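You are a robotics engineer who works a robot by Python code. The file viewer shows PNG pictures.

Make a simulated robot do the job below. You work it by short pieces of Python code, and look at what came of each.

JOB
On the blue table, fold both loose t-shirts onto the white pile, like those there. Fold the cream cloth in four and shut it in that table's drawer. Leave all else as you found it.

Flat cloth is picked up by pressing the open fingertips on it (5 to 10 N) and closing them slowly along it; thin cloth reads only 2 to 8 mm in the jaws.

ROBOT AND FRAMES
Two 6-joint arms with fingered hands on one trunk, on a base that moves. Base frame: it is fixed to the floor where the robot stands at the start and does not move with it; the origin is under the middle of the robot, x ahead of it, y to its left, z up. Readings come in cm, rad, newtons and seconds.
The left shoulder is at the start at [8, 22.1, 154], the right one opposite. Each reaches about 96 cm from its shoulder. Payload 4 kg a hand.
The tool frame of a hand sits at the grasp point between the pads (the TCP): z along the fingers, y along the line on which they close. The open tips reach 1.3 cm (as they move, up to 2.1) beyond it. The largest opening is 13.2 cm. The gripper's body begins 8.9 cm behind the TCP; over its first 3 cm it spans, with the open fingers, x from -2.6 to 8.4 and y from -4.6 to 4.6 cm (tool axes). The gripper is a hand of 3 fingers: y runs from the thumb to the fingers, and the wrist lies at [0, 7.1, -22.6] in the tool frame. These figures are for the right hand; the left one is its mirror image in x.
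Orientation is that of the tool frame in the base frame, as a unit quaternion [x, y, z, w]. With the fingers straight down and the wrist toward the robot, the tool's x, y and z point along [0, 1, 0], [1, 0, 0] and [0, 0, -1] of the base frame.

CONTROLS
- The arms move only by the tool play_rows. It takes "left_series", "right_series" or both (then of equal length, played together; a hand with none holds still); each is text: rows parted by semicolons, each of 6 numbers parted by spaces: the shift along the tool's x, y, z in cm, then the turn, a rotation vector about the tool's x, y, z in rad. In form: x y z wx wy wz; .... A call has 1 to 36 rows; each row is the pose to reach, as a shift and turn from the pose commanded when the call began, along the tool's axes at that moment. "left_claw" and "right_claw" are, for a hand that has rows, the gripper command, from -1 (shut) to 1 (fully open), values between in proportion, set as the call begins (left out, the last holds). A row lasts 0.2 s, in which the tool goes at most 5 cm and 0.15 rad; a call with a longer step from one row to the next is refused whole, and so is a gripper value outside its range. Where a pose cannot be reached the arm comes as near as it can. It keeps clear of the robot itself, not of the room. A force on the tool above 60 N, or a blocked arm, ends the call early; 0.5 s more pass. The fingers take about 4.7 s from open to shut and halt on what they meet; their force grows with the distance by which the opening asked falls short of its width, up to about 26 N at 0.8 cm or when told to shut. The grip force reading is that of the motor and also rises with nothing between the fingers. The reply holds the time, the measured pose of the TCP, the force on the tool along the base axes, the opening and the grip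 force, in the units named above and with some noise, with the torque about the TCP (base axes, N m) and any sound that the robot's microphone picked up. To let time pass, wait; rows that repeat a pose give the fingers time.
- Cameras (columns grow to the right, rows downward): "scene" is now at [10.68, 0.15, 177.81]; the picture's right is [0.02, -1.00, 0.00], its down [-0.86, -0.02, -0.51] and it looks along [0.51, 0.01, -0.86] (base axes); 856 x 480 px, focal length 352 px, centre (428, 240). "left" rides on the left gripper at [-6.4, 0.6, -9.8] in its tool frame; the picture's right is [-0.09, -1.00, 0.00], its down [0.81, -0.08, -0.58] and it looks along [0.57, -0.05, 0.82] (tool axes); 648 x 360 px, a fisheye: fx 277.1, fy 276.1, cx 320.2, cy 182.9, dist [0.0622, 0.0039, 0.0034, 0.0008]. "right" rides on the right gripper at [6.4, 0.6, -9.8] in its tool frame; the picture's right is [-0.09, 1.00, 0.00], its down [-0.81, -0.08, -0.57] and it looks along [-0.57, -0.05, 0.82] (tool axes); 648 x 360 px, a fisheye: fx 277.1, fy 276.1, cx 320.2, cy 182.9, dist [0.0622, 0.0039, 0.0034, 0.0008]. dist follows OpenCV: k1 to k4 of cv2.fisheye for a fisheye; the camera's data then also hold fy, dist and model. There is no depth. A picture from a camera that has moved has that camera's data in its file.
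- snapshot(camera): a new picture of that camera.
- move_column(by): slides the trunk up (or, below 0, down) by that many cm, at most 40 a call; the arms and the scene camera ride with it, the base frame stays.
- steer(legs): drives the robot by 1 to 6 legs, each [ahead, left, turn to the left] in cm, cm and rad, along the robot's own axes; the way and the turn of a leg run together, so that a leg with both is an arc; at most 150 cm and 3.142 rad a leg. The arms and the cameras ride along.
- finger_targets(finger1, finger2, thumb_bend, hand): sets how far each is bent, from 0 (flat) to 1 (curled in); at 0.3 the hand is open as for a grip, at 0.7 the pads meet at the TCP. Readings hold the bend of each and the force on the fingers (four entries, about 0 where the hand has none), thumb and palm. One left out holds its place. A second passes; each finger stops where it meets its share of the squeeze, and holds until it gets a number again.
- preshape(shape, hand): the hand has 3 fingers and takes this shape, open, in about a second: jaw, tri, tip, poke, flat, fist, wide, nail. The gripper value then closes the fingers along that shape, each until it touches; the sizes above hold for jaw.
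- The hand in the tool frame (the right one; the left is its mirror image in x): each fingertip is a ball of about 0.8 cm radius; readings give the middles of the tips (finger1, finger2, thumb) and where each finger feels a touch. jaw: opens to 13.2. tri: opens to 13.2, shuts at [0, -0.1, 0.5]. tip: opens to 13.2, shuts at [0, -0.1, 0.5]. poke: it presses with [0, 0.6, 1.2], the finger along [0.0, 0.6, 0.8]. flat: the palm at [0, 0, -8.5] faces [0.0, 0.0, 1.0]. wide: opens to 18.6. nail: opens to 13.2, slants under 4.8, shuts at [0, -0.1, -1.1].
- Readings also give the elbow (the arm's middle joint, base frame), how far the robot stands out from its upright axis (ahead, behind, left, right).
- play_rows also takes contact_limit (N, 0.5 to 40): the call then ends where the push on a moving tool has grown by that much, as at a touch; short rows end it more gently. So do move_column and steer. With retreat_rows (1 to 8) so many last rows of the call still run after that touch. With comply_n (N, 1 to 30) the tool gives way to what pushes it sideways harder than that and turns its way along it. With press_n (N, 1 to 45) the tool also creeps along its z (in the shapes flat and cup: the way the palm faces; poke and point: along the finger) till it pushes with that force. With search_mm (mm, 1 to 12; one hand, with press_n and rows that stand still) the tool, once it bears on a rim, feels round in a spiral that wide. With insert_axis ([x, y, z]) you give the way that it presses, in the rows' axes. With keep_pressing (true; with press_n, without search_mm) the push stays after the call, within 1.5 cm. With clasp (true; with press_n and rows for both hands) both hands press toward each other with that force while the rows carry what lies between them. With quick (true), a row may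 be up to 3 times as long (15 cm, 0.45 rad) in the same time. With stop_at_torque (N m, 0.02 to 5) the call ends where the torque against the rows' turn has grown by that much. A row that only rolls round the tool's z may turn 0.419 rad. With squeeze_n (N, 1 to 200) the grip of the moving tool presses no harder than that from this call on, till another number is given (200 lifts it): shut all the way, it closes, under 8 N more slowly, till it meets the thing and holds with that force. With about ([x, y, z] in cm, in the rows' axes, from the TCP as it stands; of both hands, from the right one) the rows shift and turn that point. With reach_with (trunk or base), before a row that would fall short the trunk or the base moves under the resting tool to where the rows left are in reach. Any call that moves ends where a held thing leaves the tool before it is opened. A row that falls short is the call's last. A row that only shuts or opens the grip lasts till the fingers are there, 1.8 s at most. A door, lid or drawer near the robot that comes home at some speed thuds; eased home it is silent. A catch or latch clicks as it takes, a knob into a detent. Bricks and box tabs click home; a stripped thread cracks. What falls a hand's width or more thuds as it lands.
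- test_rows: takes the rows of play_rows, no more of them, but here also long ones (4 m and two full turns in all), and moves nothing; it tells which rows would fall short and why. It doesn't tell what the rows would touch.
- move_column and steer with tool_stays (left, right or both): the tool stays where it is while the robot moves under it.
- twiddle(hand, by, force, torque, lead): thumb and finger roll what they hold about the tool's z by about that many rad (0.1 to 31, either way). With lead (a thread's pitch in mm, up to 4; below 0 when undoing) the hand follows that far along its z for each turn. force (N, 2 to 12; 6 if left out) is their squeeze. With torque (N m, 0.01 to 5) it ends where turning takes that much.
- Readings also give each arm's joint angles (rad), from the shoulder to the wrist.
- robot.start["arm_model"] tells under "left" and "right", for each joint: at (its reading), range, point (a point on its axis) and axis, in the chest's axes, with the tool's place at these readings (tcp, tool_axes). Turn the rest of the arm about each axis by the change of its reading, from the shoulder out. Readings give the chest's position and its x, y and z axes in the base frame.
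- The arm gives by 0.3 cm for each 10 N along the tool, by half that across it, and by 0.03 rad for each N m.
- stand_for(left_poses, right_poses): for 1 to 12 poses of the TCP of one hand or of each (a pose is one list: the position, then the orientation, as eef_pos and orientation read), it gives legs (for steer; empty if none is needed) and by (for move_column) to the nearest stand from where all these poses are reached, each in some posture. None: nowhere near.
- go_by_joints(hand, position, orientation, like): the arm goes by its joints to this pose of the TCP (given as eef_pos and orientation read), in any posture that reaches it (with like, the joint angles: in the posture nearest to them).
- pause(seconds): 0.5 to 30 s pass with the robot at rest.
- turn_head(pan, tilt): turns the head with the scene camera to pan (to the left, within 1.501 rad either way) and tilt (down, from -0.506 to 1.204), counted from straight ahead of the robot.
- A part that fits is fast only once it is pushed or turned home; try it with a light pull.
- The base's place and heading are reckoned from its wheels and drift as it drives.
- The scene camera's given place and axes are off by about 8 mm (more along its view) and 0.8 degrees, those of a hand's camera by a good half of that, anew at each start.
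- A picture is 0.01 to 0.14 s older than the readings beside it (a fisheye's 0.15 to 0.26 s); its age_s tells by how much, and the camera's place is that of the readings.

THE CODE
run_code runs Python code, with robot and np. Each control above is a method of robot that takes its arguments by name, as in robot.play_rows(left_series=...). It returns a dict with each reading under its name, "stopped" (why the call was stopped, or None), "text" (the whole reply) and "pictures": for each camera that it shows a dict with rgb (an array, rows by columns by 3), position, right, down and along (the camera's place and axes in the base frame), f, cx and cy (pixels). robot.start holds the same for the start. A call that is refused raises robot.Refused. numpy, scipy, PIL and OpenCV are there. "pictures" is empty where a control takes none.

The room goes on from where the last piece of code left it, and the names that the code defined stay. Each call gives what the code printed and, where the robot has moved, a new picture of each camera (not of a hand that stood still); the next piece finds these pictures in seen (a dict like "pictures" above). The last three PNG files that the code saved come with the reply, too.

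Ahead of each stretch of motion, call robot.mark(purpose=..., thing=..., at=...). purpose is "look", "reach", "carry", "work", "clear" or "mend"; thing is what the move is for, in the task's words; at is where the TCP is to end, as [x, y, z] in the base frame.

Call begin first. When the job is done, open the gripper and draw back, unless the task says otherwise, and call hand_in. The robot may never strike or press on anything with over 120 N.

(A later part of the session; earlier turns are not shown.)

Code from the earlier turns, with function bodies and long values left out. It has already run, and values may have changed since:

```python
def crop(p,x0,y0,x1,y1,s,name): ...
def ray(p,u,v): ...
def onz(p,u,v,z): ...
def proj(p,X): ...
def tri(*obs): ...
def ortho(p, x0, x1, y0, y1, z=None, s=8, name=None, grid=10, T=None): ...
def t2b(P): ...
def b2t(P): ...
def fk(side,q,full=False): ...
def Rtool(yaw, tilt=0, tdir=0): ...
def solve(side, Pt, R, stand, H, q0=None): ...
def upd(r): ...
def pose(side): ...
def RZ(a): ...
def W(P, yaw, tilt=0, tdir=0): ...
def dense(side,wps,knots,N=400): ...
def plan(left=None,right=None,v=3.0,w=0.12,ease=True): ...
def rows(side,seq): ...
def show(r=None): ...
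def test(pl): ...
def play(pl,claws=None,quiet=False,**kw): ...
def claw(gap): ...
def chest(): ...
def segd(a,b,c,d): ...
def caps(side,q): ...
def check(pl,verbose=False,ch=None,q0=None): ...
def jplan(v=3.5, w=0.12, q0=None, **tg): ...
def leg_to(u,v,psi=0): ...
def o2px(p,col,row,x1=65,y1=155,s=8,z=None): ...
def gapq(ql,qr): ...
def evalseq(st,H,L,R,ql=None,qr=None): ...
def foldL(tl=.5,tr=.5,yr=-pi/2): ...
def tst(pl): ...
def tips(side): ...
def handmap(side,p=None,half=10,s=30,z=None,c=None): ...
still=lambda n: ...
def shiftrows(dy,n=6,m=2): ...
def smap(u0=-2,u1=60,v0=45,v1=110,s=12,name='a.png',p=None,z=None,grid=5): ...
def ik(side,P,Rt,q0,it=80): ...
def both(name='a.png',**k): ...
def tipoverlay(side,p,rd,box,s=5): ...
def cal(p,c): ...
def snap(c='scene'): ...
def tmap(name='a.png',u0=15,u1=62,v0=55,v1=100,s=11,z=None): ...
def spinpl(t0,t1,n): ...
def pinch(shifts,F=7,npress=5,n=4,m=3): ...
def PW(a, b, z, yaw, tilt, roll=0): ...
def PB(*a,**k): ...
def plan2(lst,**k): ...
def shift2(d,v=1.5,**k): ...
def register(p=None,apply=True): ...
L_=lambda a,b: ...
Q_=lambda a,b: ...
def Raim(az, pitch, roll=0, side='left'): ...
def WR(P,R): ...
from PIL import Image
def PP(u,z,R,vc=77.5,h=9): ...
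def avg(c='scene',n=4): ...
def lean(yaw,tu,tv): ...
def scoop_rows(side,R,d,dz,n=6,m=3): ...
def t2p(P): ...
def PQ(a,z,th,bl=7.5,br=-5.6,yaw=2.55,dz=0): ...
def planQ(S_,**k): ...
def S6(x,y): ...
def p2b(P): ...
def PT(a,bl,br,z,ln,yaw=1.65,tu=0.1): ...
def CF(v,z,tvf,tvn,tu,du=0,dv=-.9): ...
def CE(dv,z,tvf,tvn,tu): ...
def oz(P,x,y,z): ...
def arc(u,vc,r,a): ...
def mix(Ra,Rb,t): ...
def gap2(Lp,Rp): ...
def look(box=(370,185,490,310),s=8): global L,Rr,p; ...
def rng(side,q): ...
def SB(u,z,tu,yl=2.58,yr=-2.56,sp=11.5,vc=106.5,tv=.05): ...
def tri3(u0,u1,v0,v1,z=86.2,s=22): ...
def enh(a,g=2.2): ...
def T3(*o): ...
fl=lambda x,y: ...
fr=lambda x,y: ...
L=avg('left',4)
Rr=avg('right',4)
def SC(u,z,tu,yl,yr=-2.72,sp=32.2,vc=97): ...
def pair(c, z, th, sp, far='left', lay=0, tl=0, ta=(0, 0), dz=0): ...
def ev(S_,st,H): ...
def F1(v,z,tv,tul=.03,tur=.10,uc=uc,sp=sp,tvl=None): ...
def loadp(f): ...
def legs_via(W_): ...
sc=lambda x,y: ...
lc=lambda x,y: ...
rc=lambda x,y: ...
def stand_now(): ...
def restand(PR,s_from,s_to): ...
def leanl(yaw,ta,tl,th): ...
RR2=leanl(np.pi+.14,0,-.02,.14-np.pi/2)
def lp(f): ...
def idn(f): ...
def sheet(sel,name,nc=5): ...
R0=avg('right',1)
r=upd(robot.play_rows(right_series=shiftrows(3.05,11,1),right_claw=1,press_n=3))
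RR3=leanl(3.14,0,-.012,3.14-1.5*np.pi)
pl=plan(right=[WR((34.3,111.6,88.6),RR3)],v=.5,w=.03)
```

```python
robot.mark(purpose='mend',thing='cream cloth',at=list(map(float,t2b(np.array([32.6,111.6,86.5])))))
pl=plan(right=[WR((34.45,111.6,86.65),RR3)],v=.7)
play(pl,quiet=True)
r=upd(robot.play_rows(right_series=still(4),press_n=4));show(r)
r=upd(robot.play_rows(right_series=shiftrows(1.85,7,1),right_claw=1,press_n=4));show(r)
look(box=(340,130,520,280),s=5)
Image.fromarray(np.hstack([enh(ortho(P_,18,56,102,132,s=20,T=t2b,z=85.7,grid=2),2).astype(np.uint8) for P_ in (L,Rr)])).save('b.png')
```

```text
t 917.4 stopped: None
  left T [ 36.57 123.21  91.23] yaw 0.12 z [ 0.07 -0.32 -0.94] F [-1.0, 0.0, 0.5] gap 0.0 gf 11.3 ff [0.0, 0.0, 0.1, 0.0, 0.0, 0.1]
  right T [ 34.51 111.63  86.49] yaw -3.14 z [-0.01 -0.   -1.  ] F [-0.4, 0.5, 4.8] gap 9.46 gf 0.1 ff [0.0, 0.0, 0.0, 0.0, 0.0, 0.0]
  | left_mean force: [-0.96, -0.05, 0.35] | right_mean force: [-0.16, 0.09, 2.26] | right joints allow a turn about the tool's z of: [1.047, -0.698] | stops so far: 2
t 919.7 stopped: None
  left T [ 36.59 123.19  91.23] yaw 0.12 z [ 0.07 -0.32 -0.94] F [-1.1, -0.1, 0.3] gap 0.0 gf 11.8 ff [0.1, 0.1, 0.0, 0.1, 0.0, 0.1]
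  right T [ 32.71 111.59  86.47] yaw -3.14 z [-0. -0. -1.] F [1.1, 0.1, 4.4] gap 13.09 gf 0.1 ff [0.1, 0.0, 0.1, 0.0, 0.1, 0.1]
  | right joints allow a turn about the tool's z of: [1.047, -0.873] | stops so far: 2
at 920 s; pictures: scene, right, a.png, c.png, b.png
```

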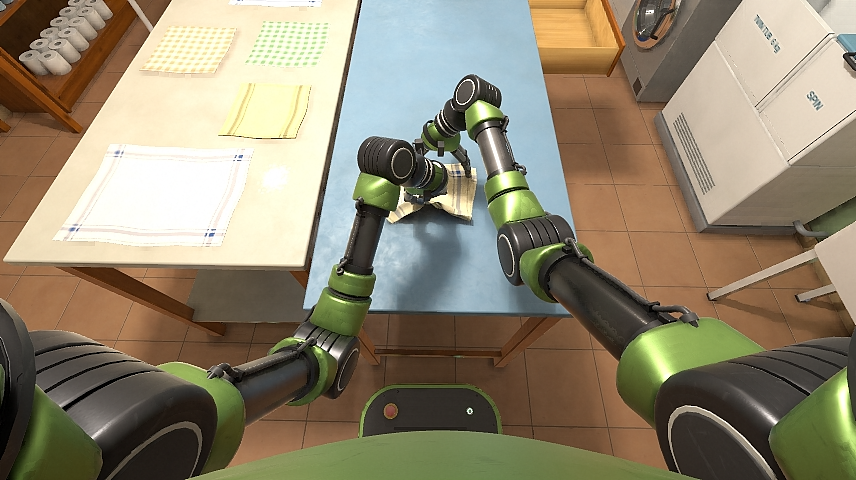

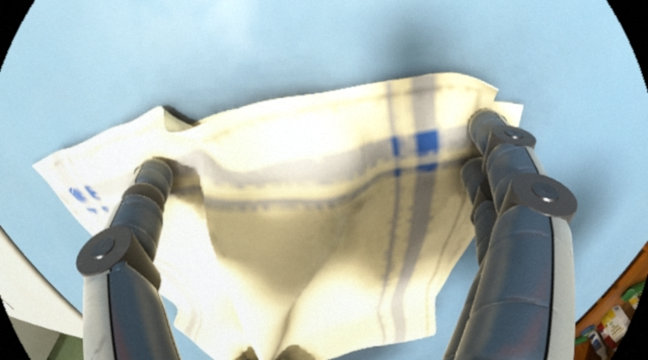

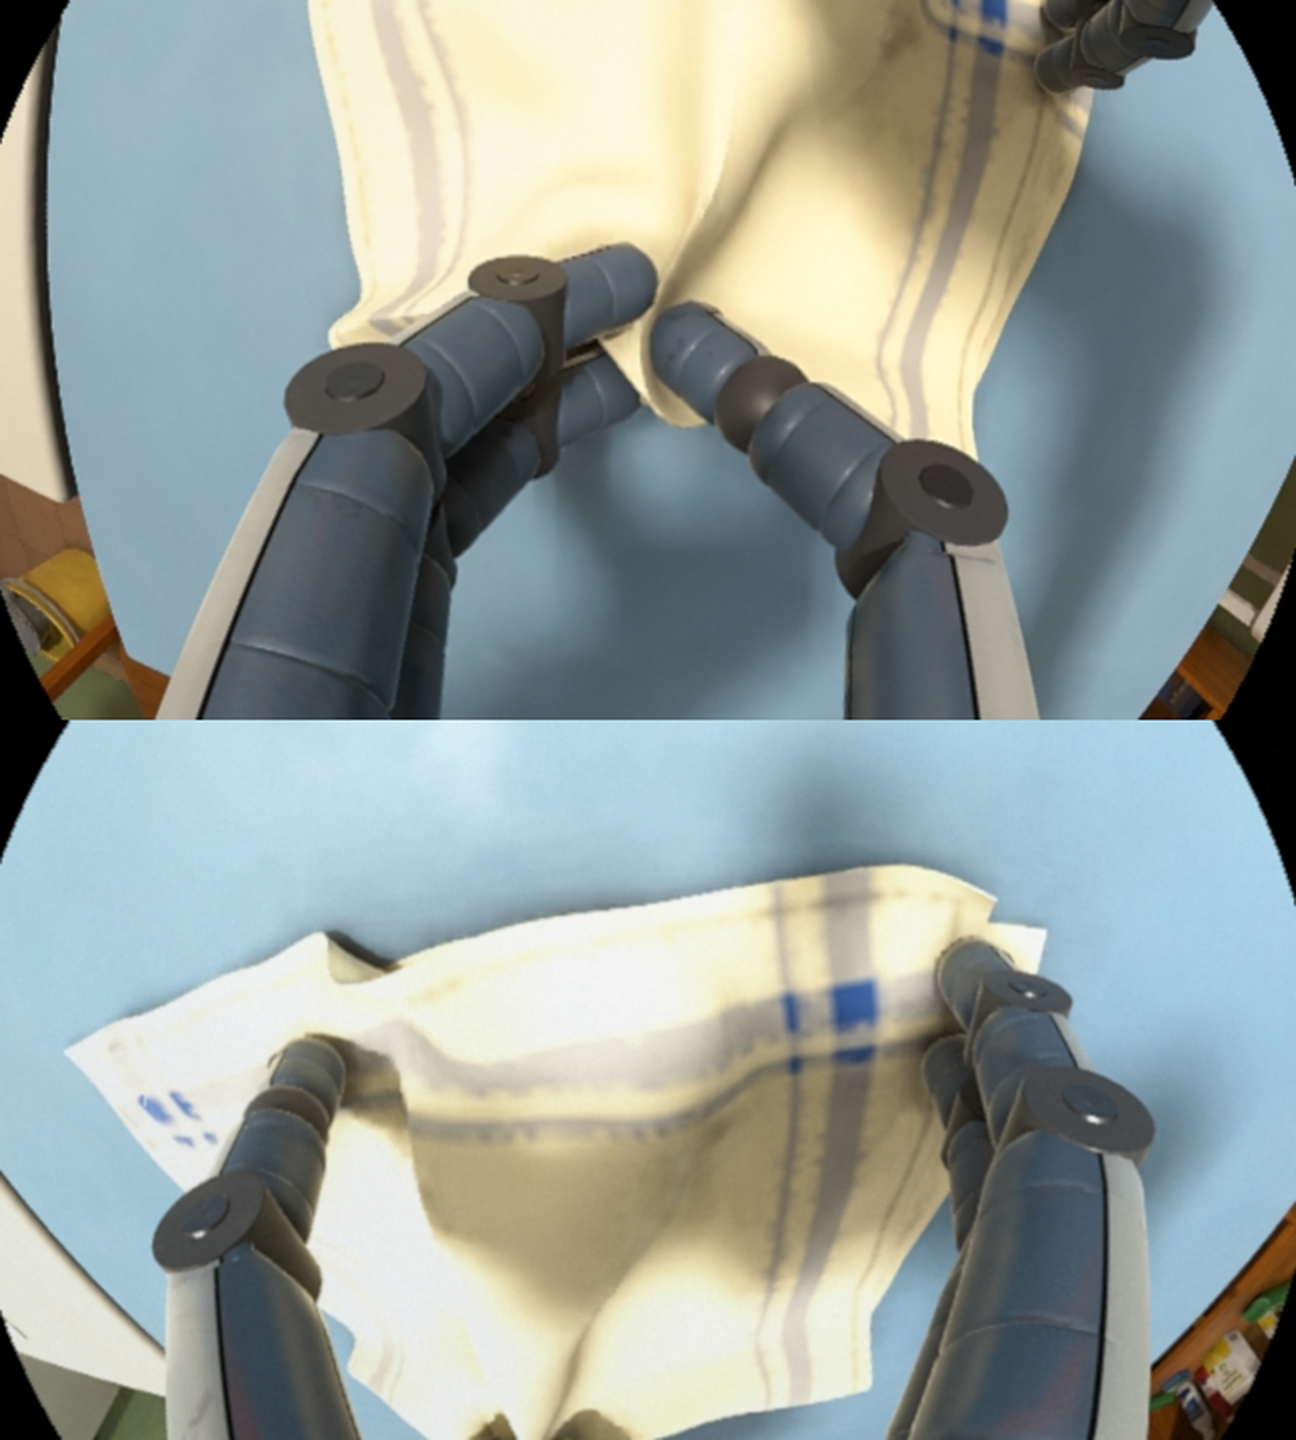

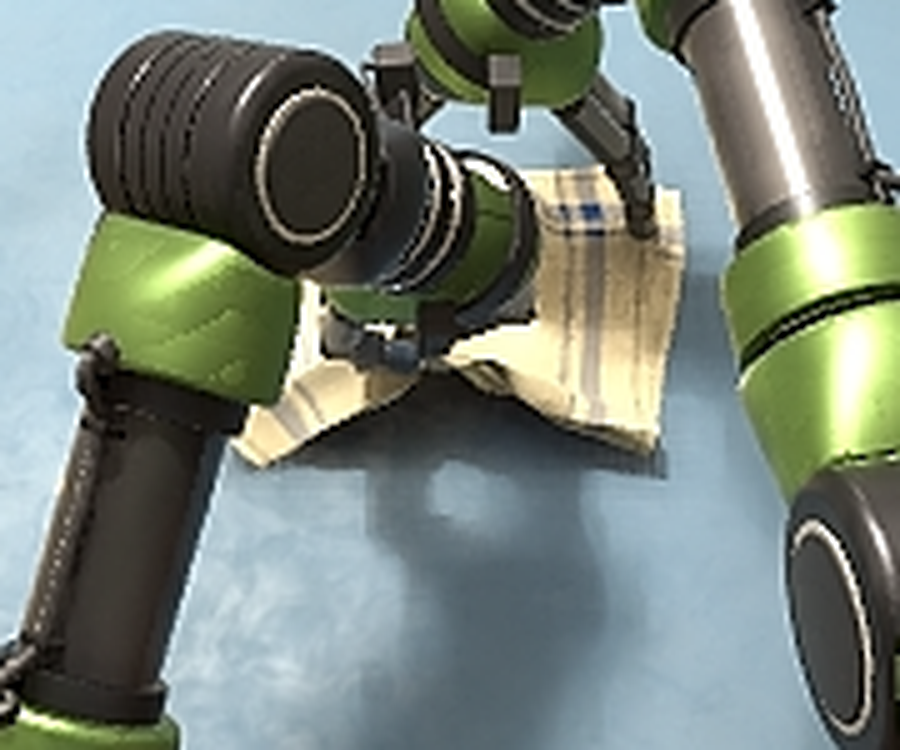

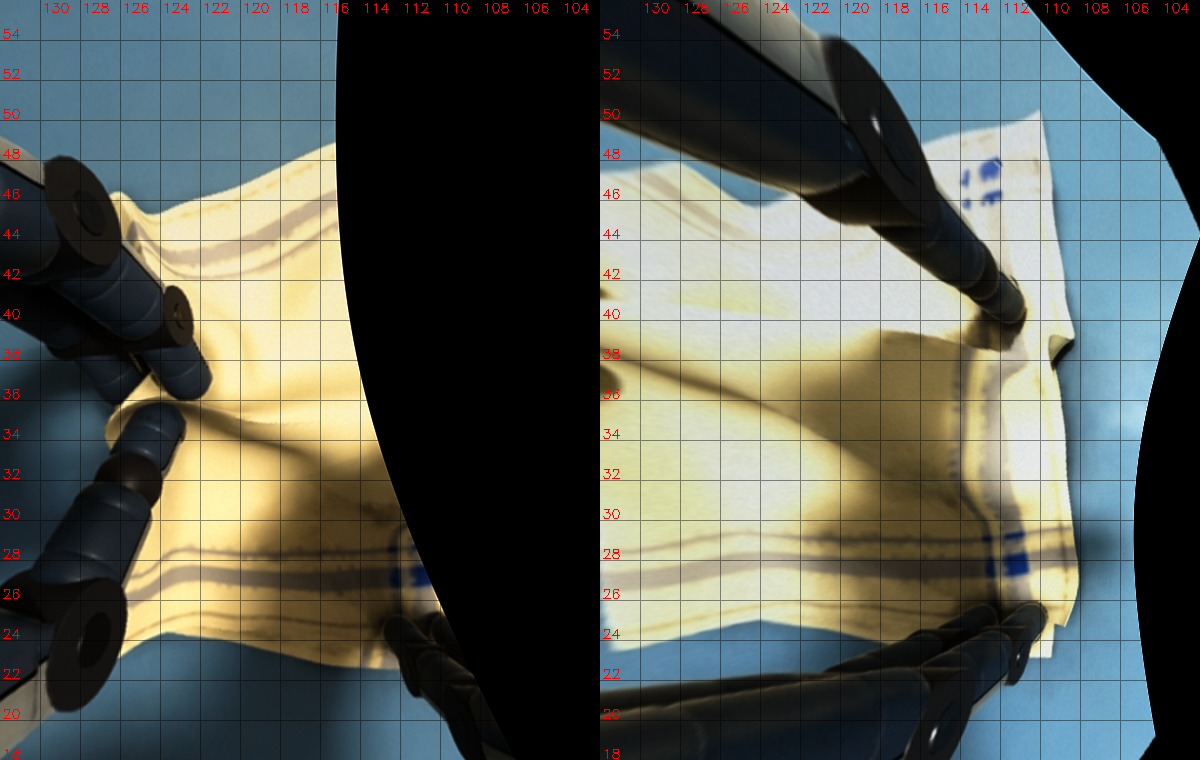

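```python
RR4=leanl(np.pi+.05,-.02,-.012,.05-np.pi/2)
robot.mark(purpose='reach',thing='cream cloth',at=list(map(float,t2b(np.array([37.4,111.7,86.5])))))
pl=plan(right=[WR((32.8,111.6,88.8),RR3)],v=1.2,ease=False);play(pl,quiet=True)
pl=plan(right=[WR((35,111.65,89),RR3),WR((37.4,111.7,88.8),RR4)],v=.45,w=.03);check(pl)
play(pl,claws=dict(right=claw(7)),quiet=True)
pl=plan(right=[WR((37.4,111.7,86.6),RR4)],v=.8);check(pl);play(pl,quiet=True)
r=upd(robot.play_rows(right_series=still(5),press_n=16));show(r)
R0=avg('right',1)
robot.mark(purpose='work',thing='cream cloth',at=list(map(float,t2b(np.array([37.4,111.7,86.4])))))
r=upd(robot.play_rows(right_series=still(5),right_claw=float(claw(3.6)),press_n=16));show(r)
look(box=(340,130,520,280),s=5)
Image.fromarray(np.hstack([enh(ortho(P_,18,56,102,132,s=20,T=t2b,z=85.7,grid=2),2).astype(np.uint8) for P_ in (R0,L,Rr)])).save('b.png')
```

```text
right rows 13 maxerr 0.02@0 margins [1.59 1.37 0.88 2.2  0.43 1.11] qend [-0.28  0.8   0.    0.91  0.67 -1.54  1.86] maxdq 0.02
arm gap min 2.6@10
right rows 5 maxerr 0.02@2 margins [1.59 1.36 0.81 2.19 0.48 1.15] qend [-0.28  0.8   0.    0.84  0.67 -1.49  1.82] maxdq 0.02
arm gap min 2.4@3
t 926.3 stopped: None
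  left T [ 36.58 123.26  91.25] yaw 0.12 z [ 0.07 -0.32 -0.94] F [-1.0, -0.1, 0.5] gap 0.0 gf 11.7 ff [0.0, 0.0, 0.0, 0.1, 0.0, 0.0]
  right T [ 37.45 111.71  86.48] yaw -3.09 z [-0.01  0.02 -1.  ] F [-0.9, 1.4, 17.0] gap 6.93 gf 0.1 ff [0.0, 0.0, 0.1, 0.1, 0.1, 0.1]
  | left_mean force: [-0.84, -0.24, 0.33] | right_mean force: [-0.43, 0.84, 12.46] | right joints allow a turn about the tool's z of: [0.698, -0.349] | stops so far: 2
t 928.4 stopped: None
  left T [ 36.57 123.26  91.27] yaw 0.12 z [ 0.07 -0.32 -0.94] F [-0.3, -0.1, 0.2] gap 0.0 gf 11.9 ff [0.1, 0.1, 0.0, 0.1, 0.0, 0.1]
  right T [ 37.38 111.61  86.27] yaw -3.09 z [-0.01  0.02 -1.  ] F [-1.4, -0.2, 19.7] gap 1.89 gf 1.3 ff [0.1, 0.0, 0.1, 0.0, 0.0, 0.1]
  | left_mean force: [-0.55, -0.16, 0.25] | right_mean force: [-1.64, -0.64, 14.17] | right joints allow a turn about the tool's z of: [0.698, -0.349] | stops so far: 2
at 928 s; pictures: scene, right, a.png, c.png, b.png
```

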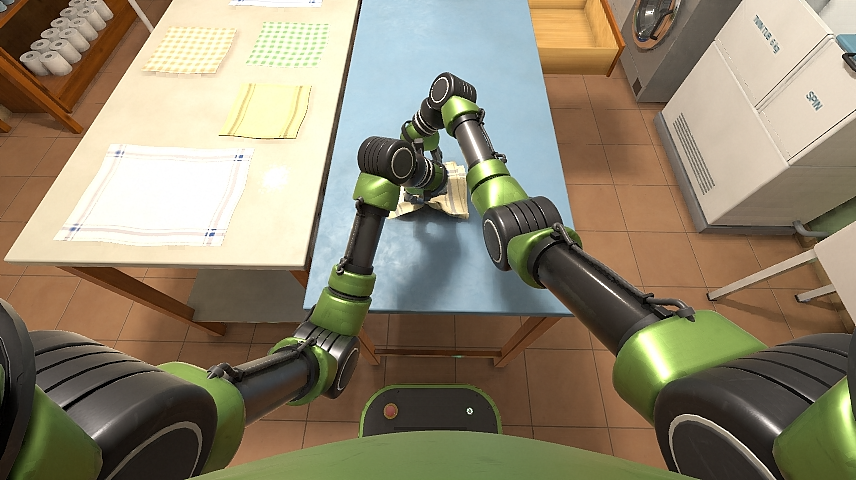

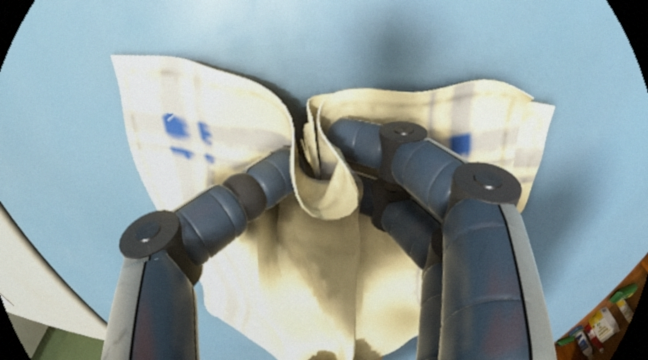

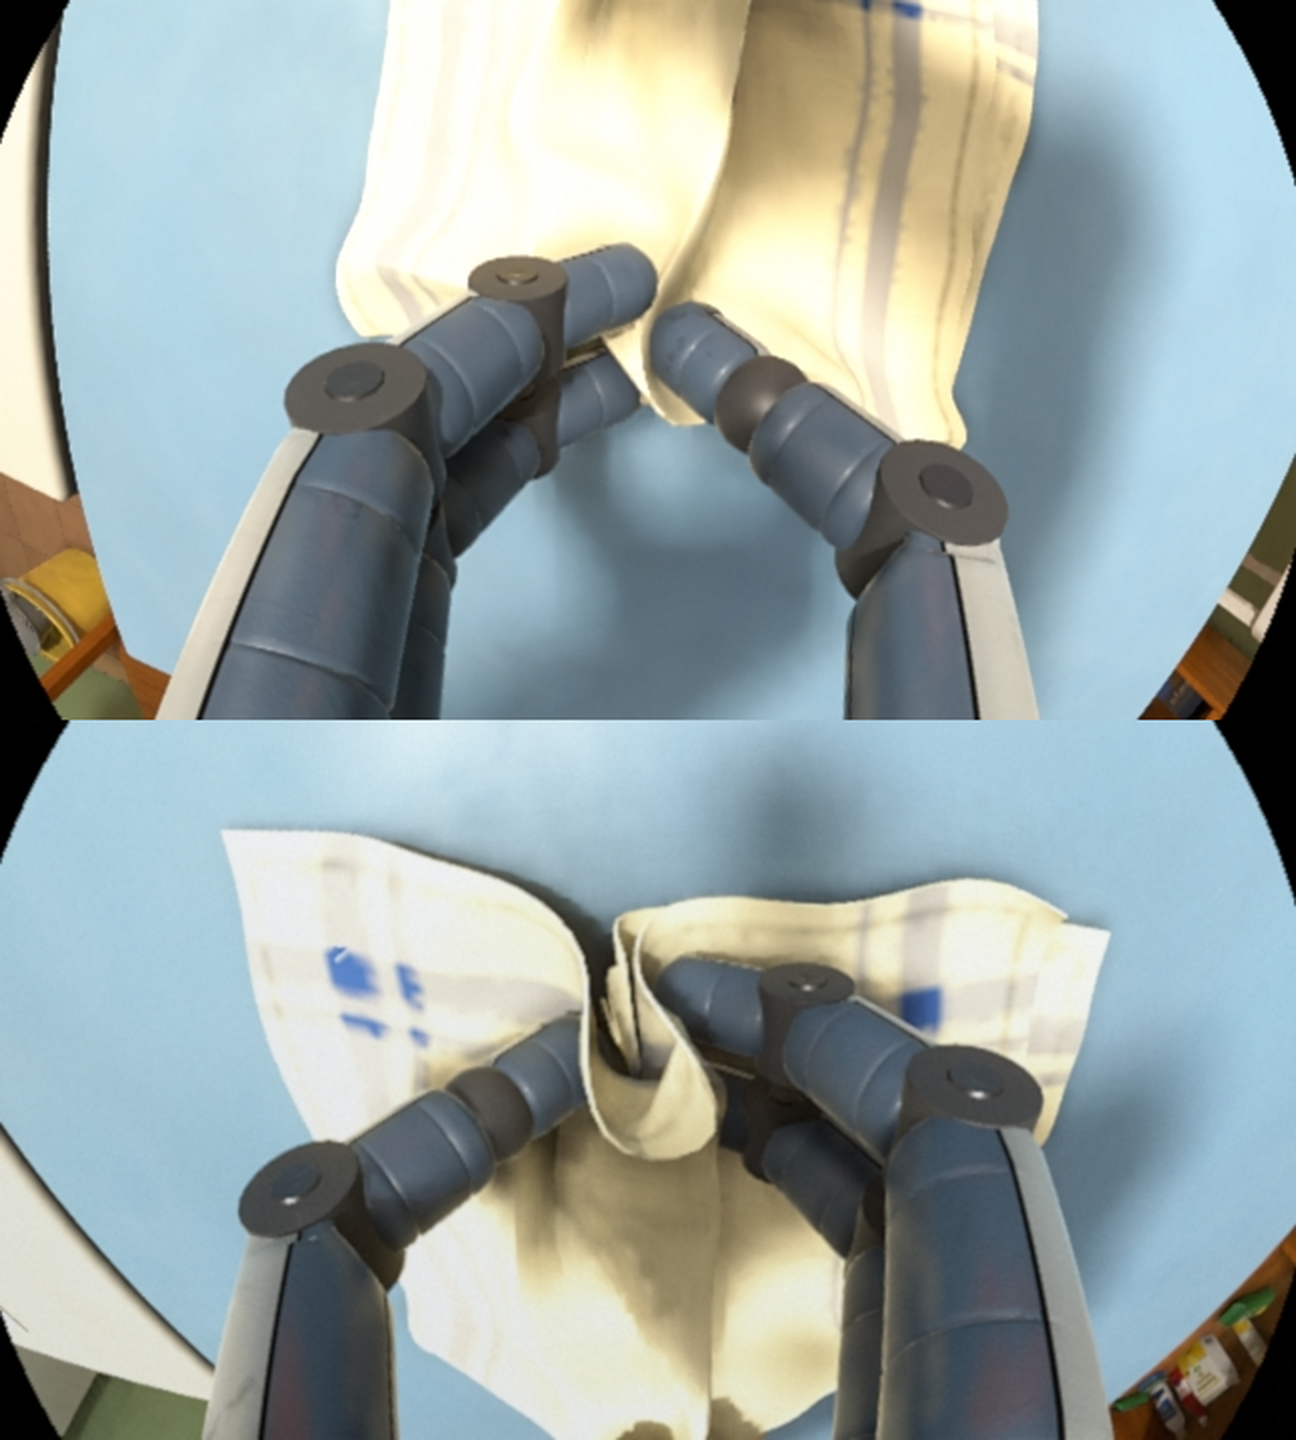

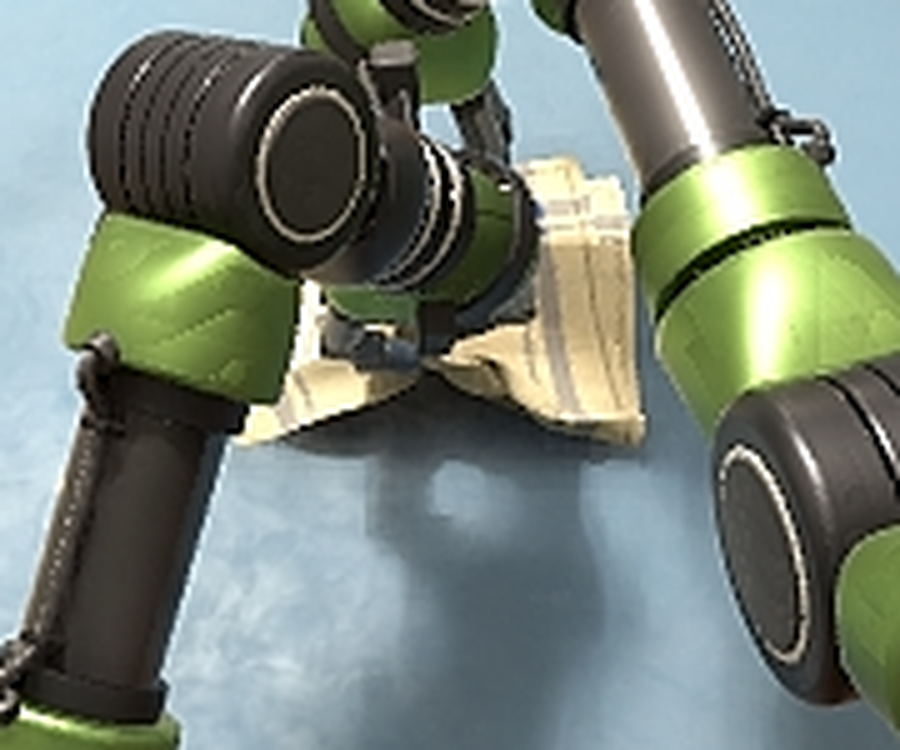

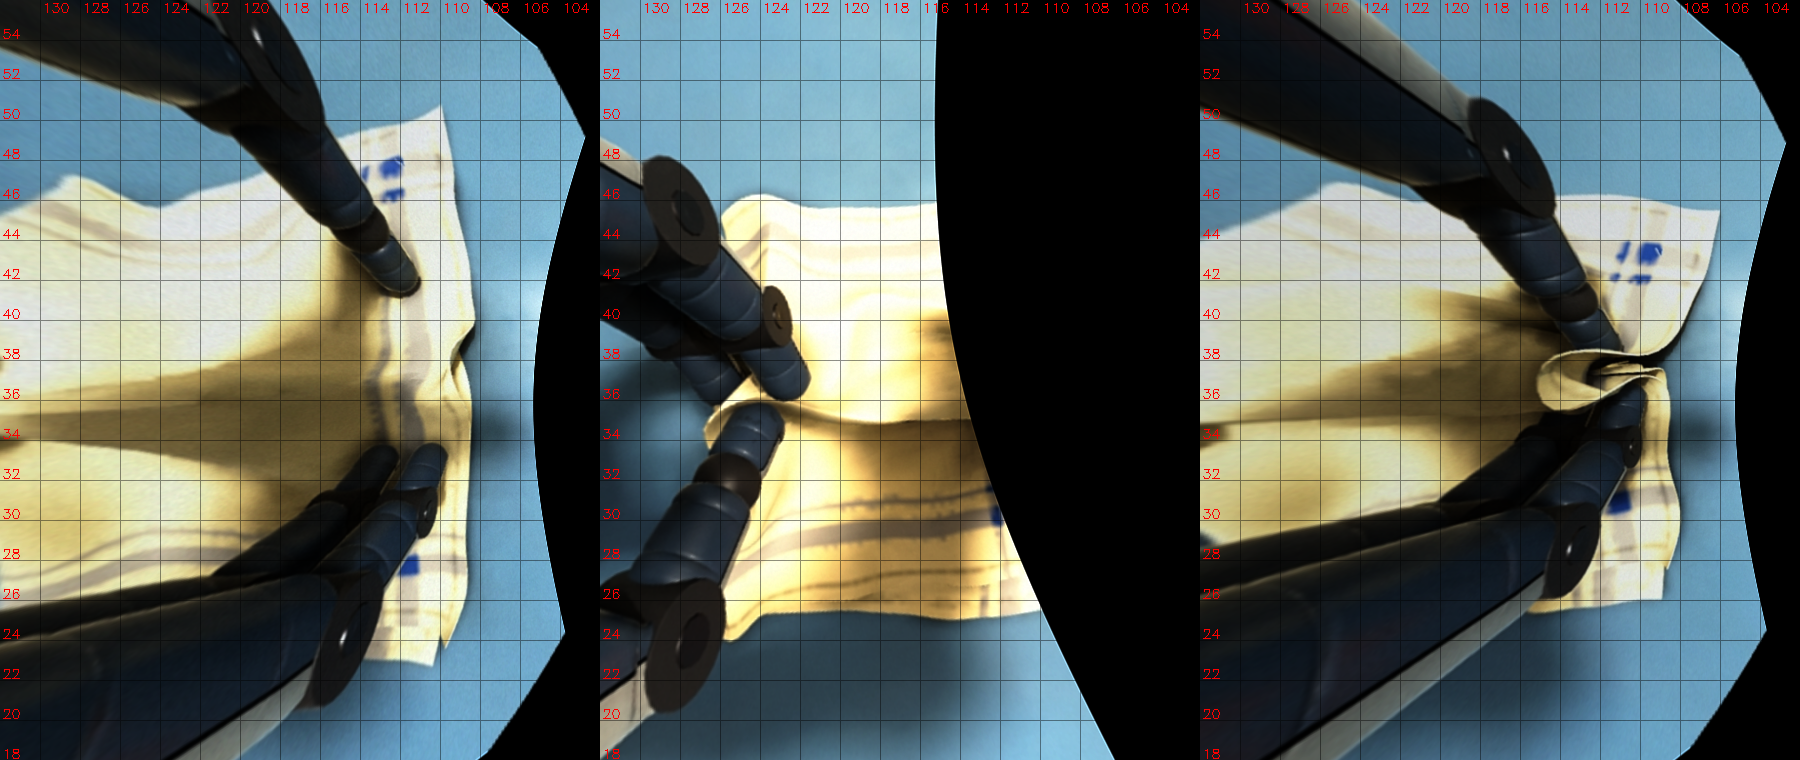

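```python
robot.mark(purpose='work',thing='cream cloth',at=list(map(float,t2b(np.array([37.4,111.2,92])))))
r=upd(robot.play_rows(right_series=still(6),right_claw=-1,press_n=10));show(r)
Pl,Rl=pose('left')
pl=plan(left=[(Pl+[0,0,.2],Rl),WR((36.6,123.3,93.5),leanl(.08,.28,.03,.08-np.pi/2))],right=[WR((37.4,111.4,88.6),RR4),WR((37.4,111.0,92.5),RR4)],v=.9,w=.03);check(pl)
play(pl)
look(box=(340,130,520,280),s=5)
```

```text
t 930.0 stopped: None
  left T [ 36.58 123.2   91.25] yaw 0.12 z [ 0.07 -0.32 -0.94] F [-0.6, -0.3, 0.0] gap 0.0 gf 12.3 ff [0.1, 0.1, 0.1, 0.0, 0.0, 0.0]
  right T [ 37.39 111.65  86.22] yaw -3.09 z [-0.01  0.02 -1.  ] F [-0.3, -1.9, 10.1] gap 1.58 gf 25.9 ff [0.0, 0.0, 0.0, 0.1, 0.0, 0.0]
  | left_mean force: [-0.53, -0.24, 0.18] | right_mean force: [-0.94, -1.68, 10.33] | right joints allow a turn about the tool's z of: [0.698, -0.524] | stops so far: 2
left rows 10 maxerr 0.01@7 margins [1.53 1.39 0.69 2.34 0.37 0.97] qend [-0.32  0.29  0.    1.88  0.52 -1.64  2.03] maxdq 0.02
right rows 10 maxerr 0.02@0 margins [1.59 1.32 0.8  2.19 0.41 1.1 ] qend [-0.28  0.84  0.    0.94  0.67 -1.6   1.9 ] maxdq 0.02
arm gap min 2.2@0
t 932.4 stopped: None
  left T [ 36.6  123.23  93.49] yaw 0.08 z [ 0.05 -0.27 -0.96] F [-0.3, 0.0, 0.1] gap 0.0 gf 11.6 ff [0.1, 0.1, 0.0, 0.0, 0.0, 0.0]
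  right T [ 37.35 111.07  91.94] yaw -3.09 z [-0.01  0.02 -1.  ] F [-0.3, -0.5, -1.8] gap 1.19 gf 25.5 ff [0.1, 0.1, 0.0, 0.0, 0.0, 0.1]
  | left joints allow a turn about the tool's z of: [0.524, -0.873] | right joints allow a turn about the tool's z of: [1.047, -0.698] | stops so far: 2
at 932 s; pictures: scene, right, left, a.png, c.png
```

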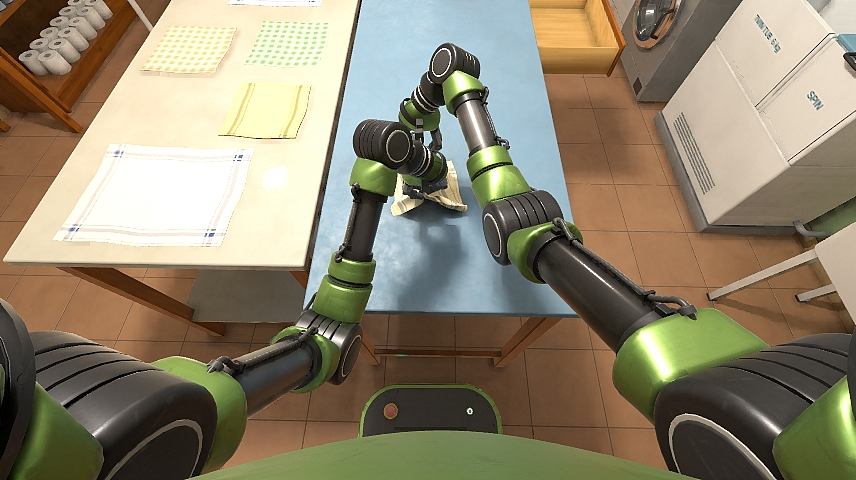

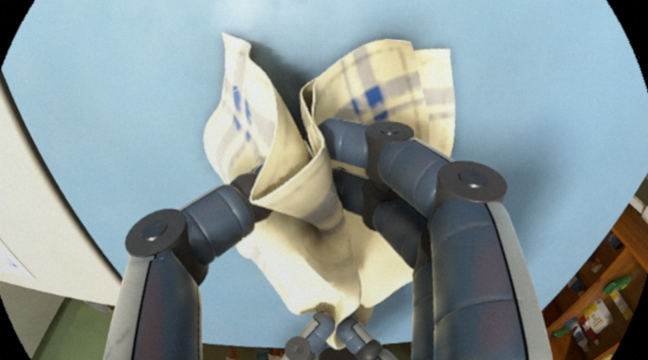

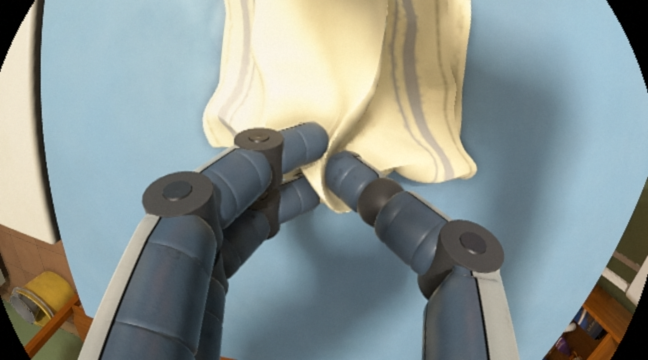

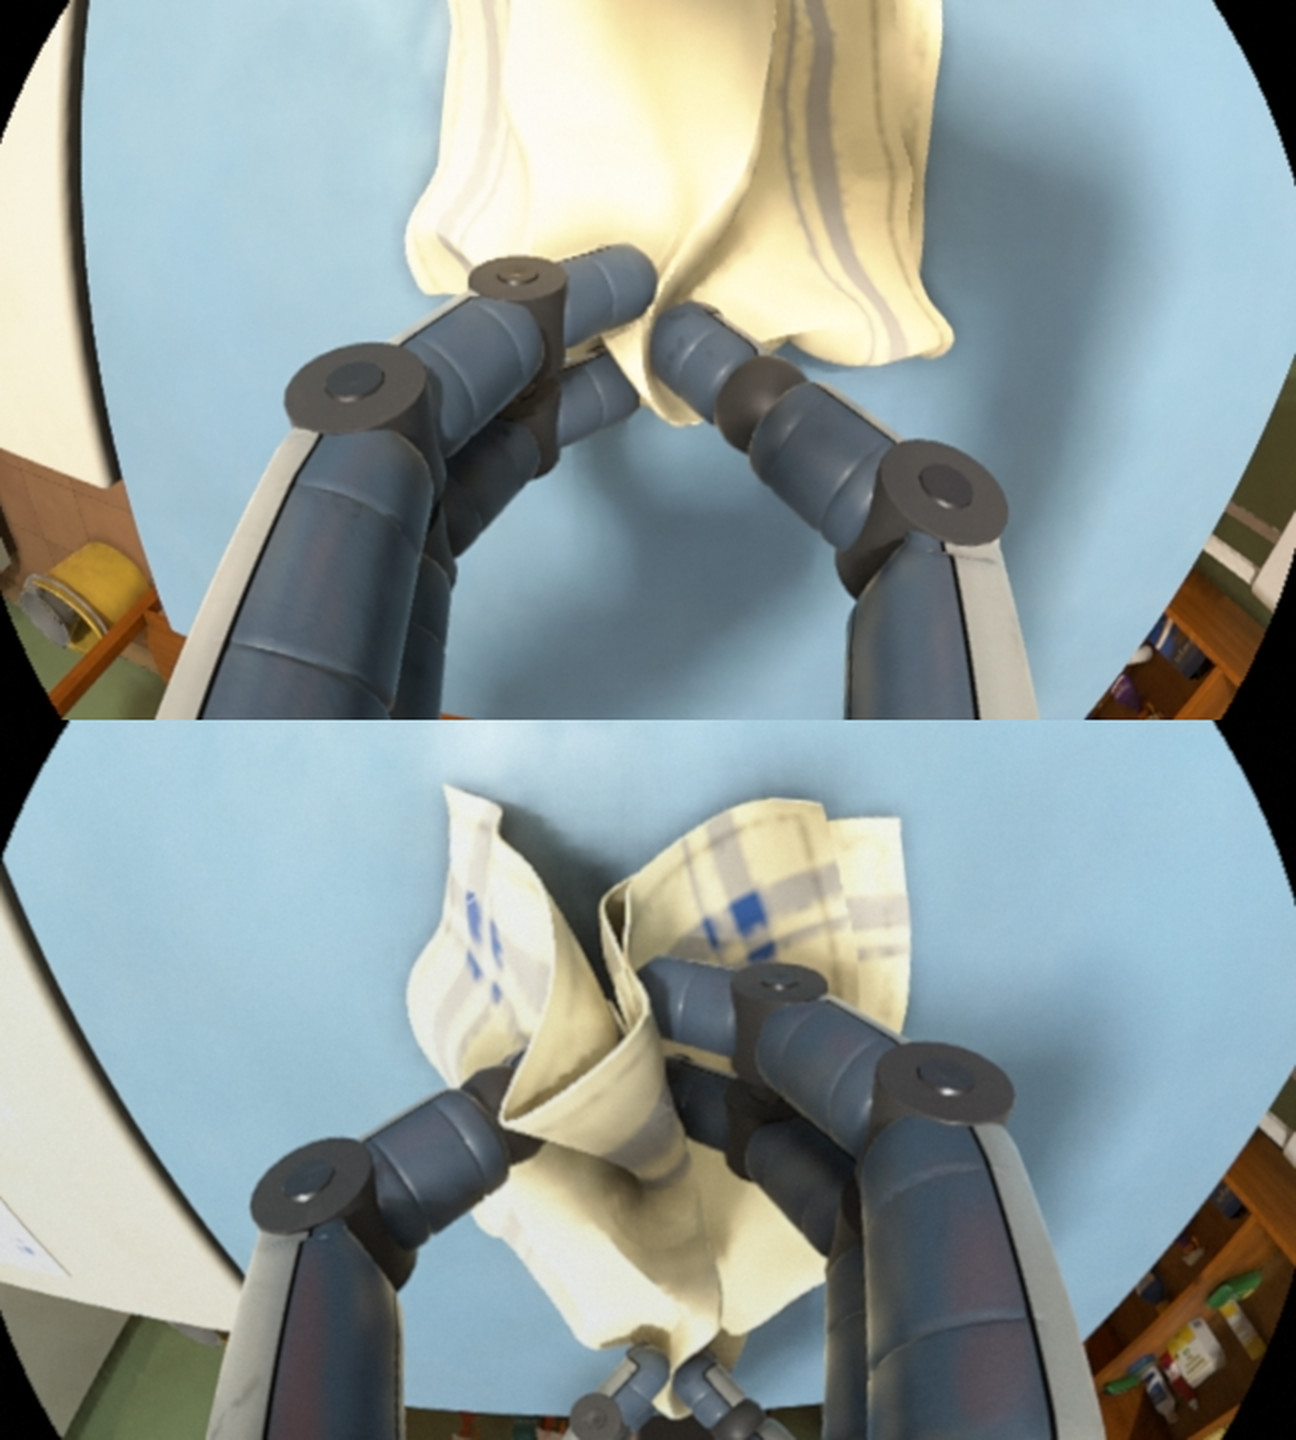

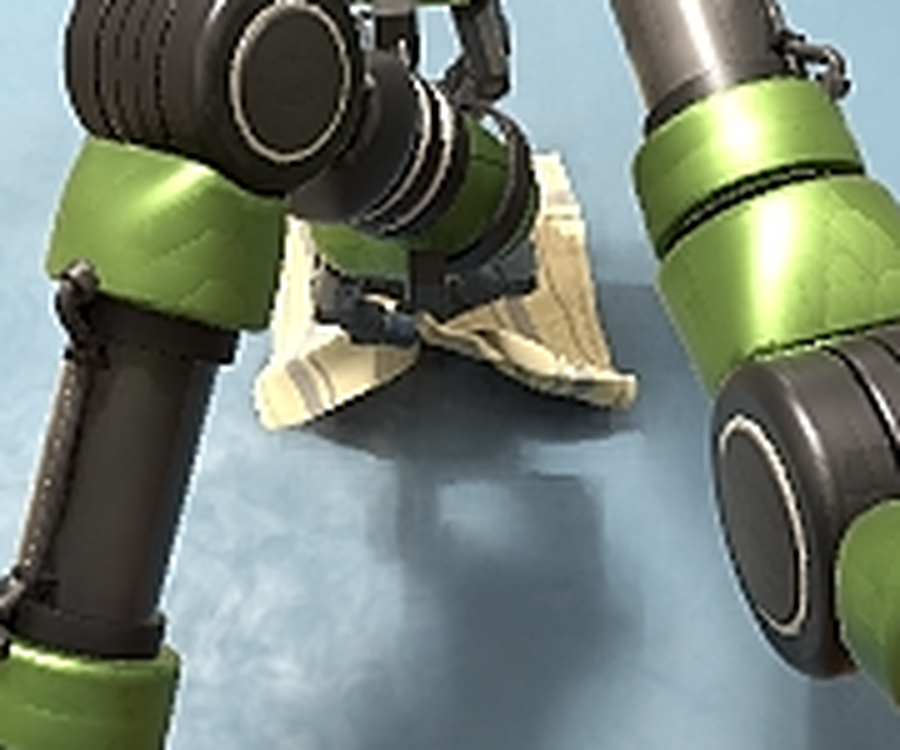

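```python
robot.mark(purpose='work',thing='cream cloth',at=list(map(float,t2b(np.array([36.7,112.5,99.5])))))
def F2(c,z,th,tl=0,sp=12.6,dz=2.2,ta=(.26,-.03)):
    l,r=pair(c,z,th,sp,far='right',tl=tl,ta=ta);return (l[0],l[1]),(r[0]-[0,0,dz],r[1])
S_=[F2((37,117.2),97,-1.53,sp=12.4,dz=2),F2((36.6,118.5),101.7,-1.57)]
pl=planQ([(WR(*a),WR(*b)) for a,b in S_],v=1.2,w=.03);check(pl)
if tst(pl):
    play(pl)
    look(box=(340,110,520,260),s=6)
```

```text
left rows 10 maxerr 0.02@7 margins [1.55 1.45 0.56 2.23 0.14 0.88] qend [-0.3   0.4   0.    2.    0.63 -1.87  2.12] maxdq 0.03
right rows 10 maxerr 0.02@7 margins [1.59 1.31 0.91 2.18 0.27 0.93] qend [-0.27  0.83  0.    1.16  0.68 -1.74  2.07] maxdq 0.04
arm gap min 2.3@0
['every row is in reach']
t 935.1 stopped: None
  left T [ 36.61 124.8  101.65] yaw 0.00 z [-0.   -0.26 -0.97] F [-0.5, -0.5, 0.5] gap 0.0 gf 11.5 ff [0.1, 0.1, 0.0, 0.0, 0.1, 0.0]
  right T [ 36.63 112.2   99.52] yaw -3.14 z [-0.    0.03 -1.  ] F [0.2, 0.3, -0.5] gap 1.19 gf 25.7 ff [0.0, 0.0, 0.0, 0.0, 0.0, 0.0]
  | left joints allow a turn about the tool's z of: [0.175, -1.047] | right joints allow a turn about the tool's z of: [0.873, -0.524] | stops so far: 2
at 935 s; pictures: scene, right, left, a.png, c.png
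```

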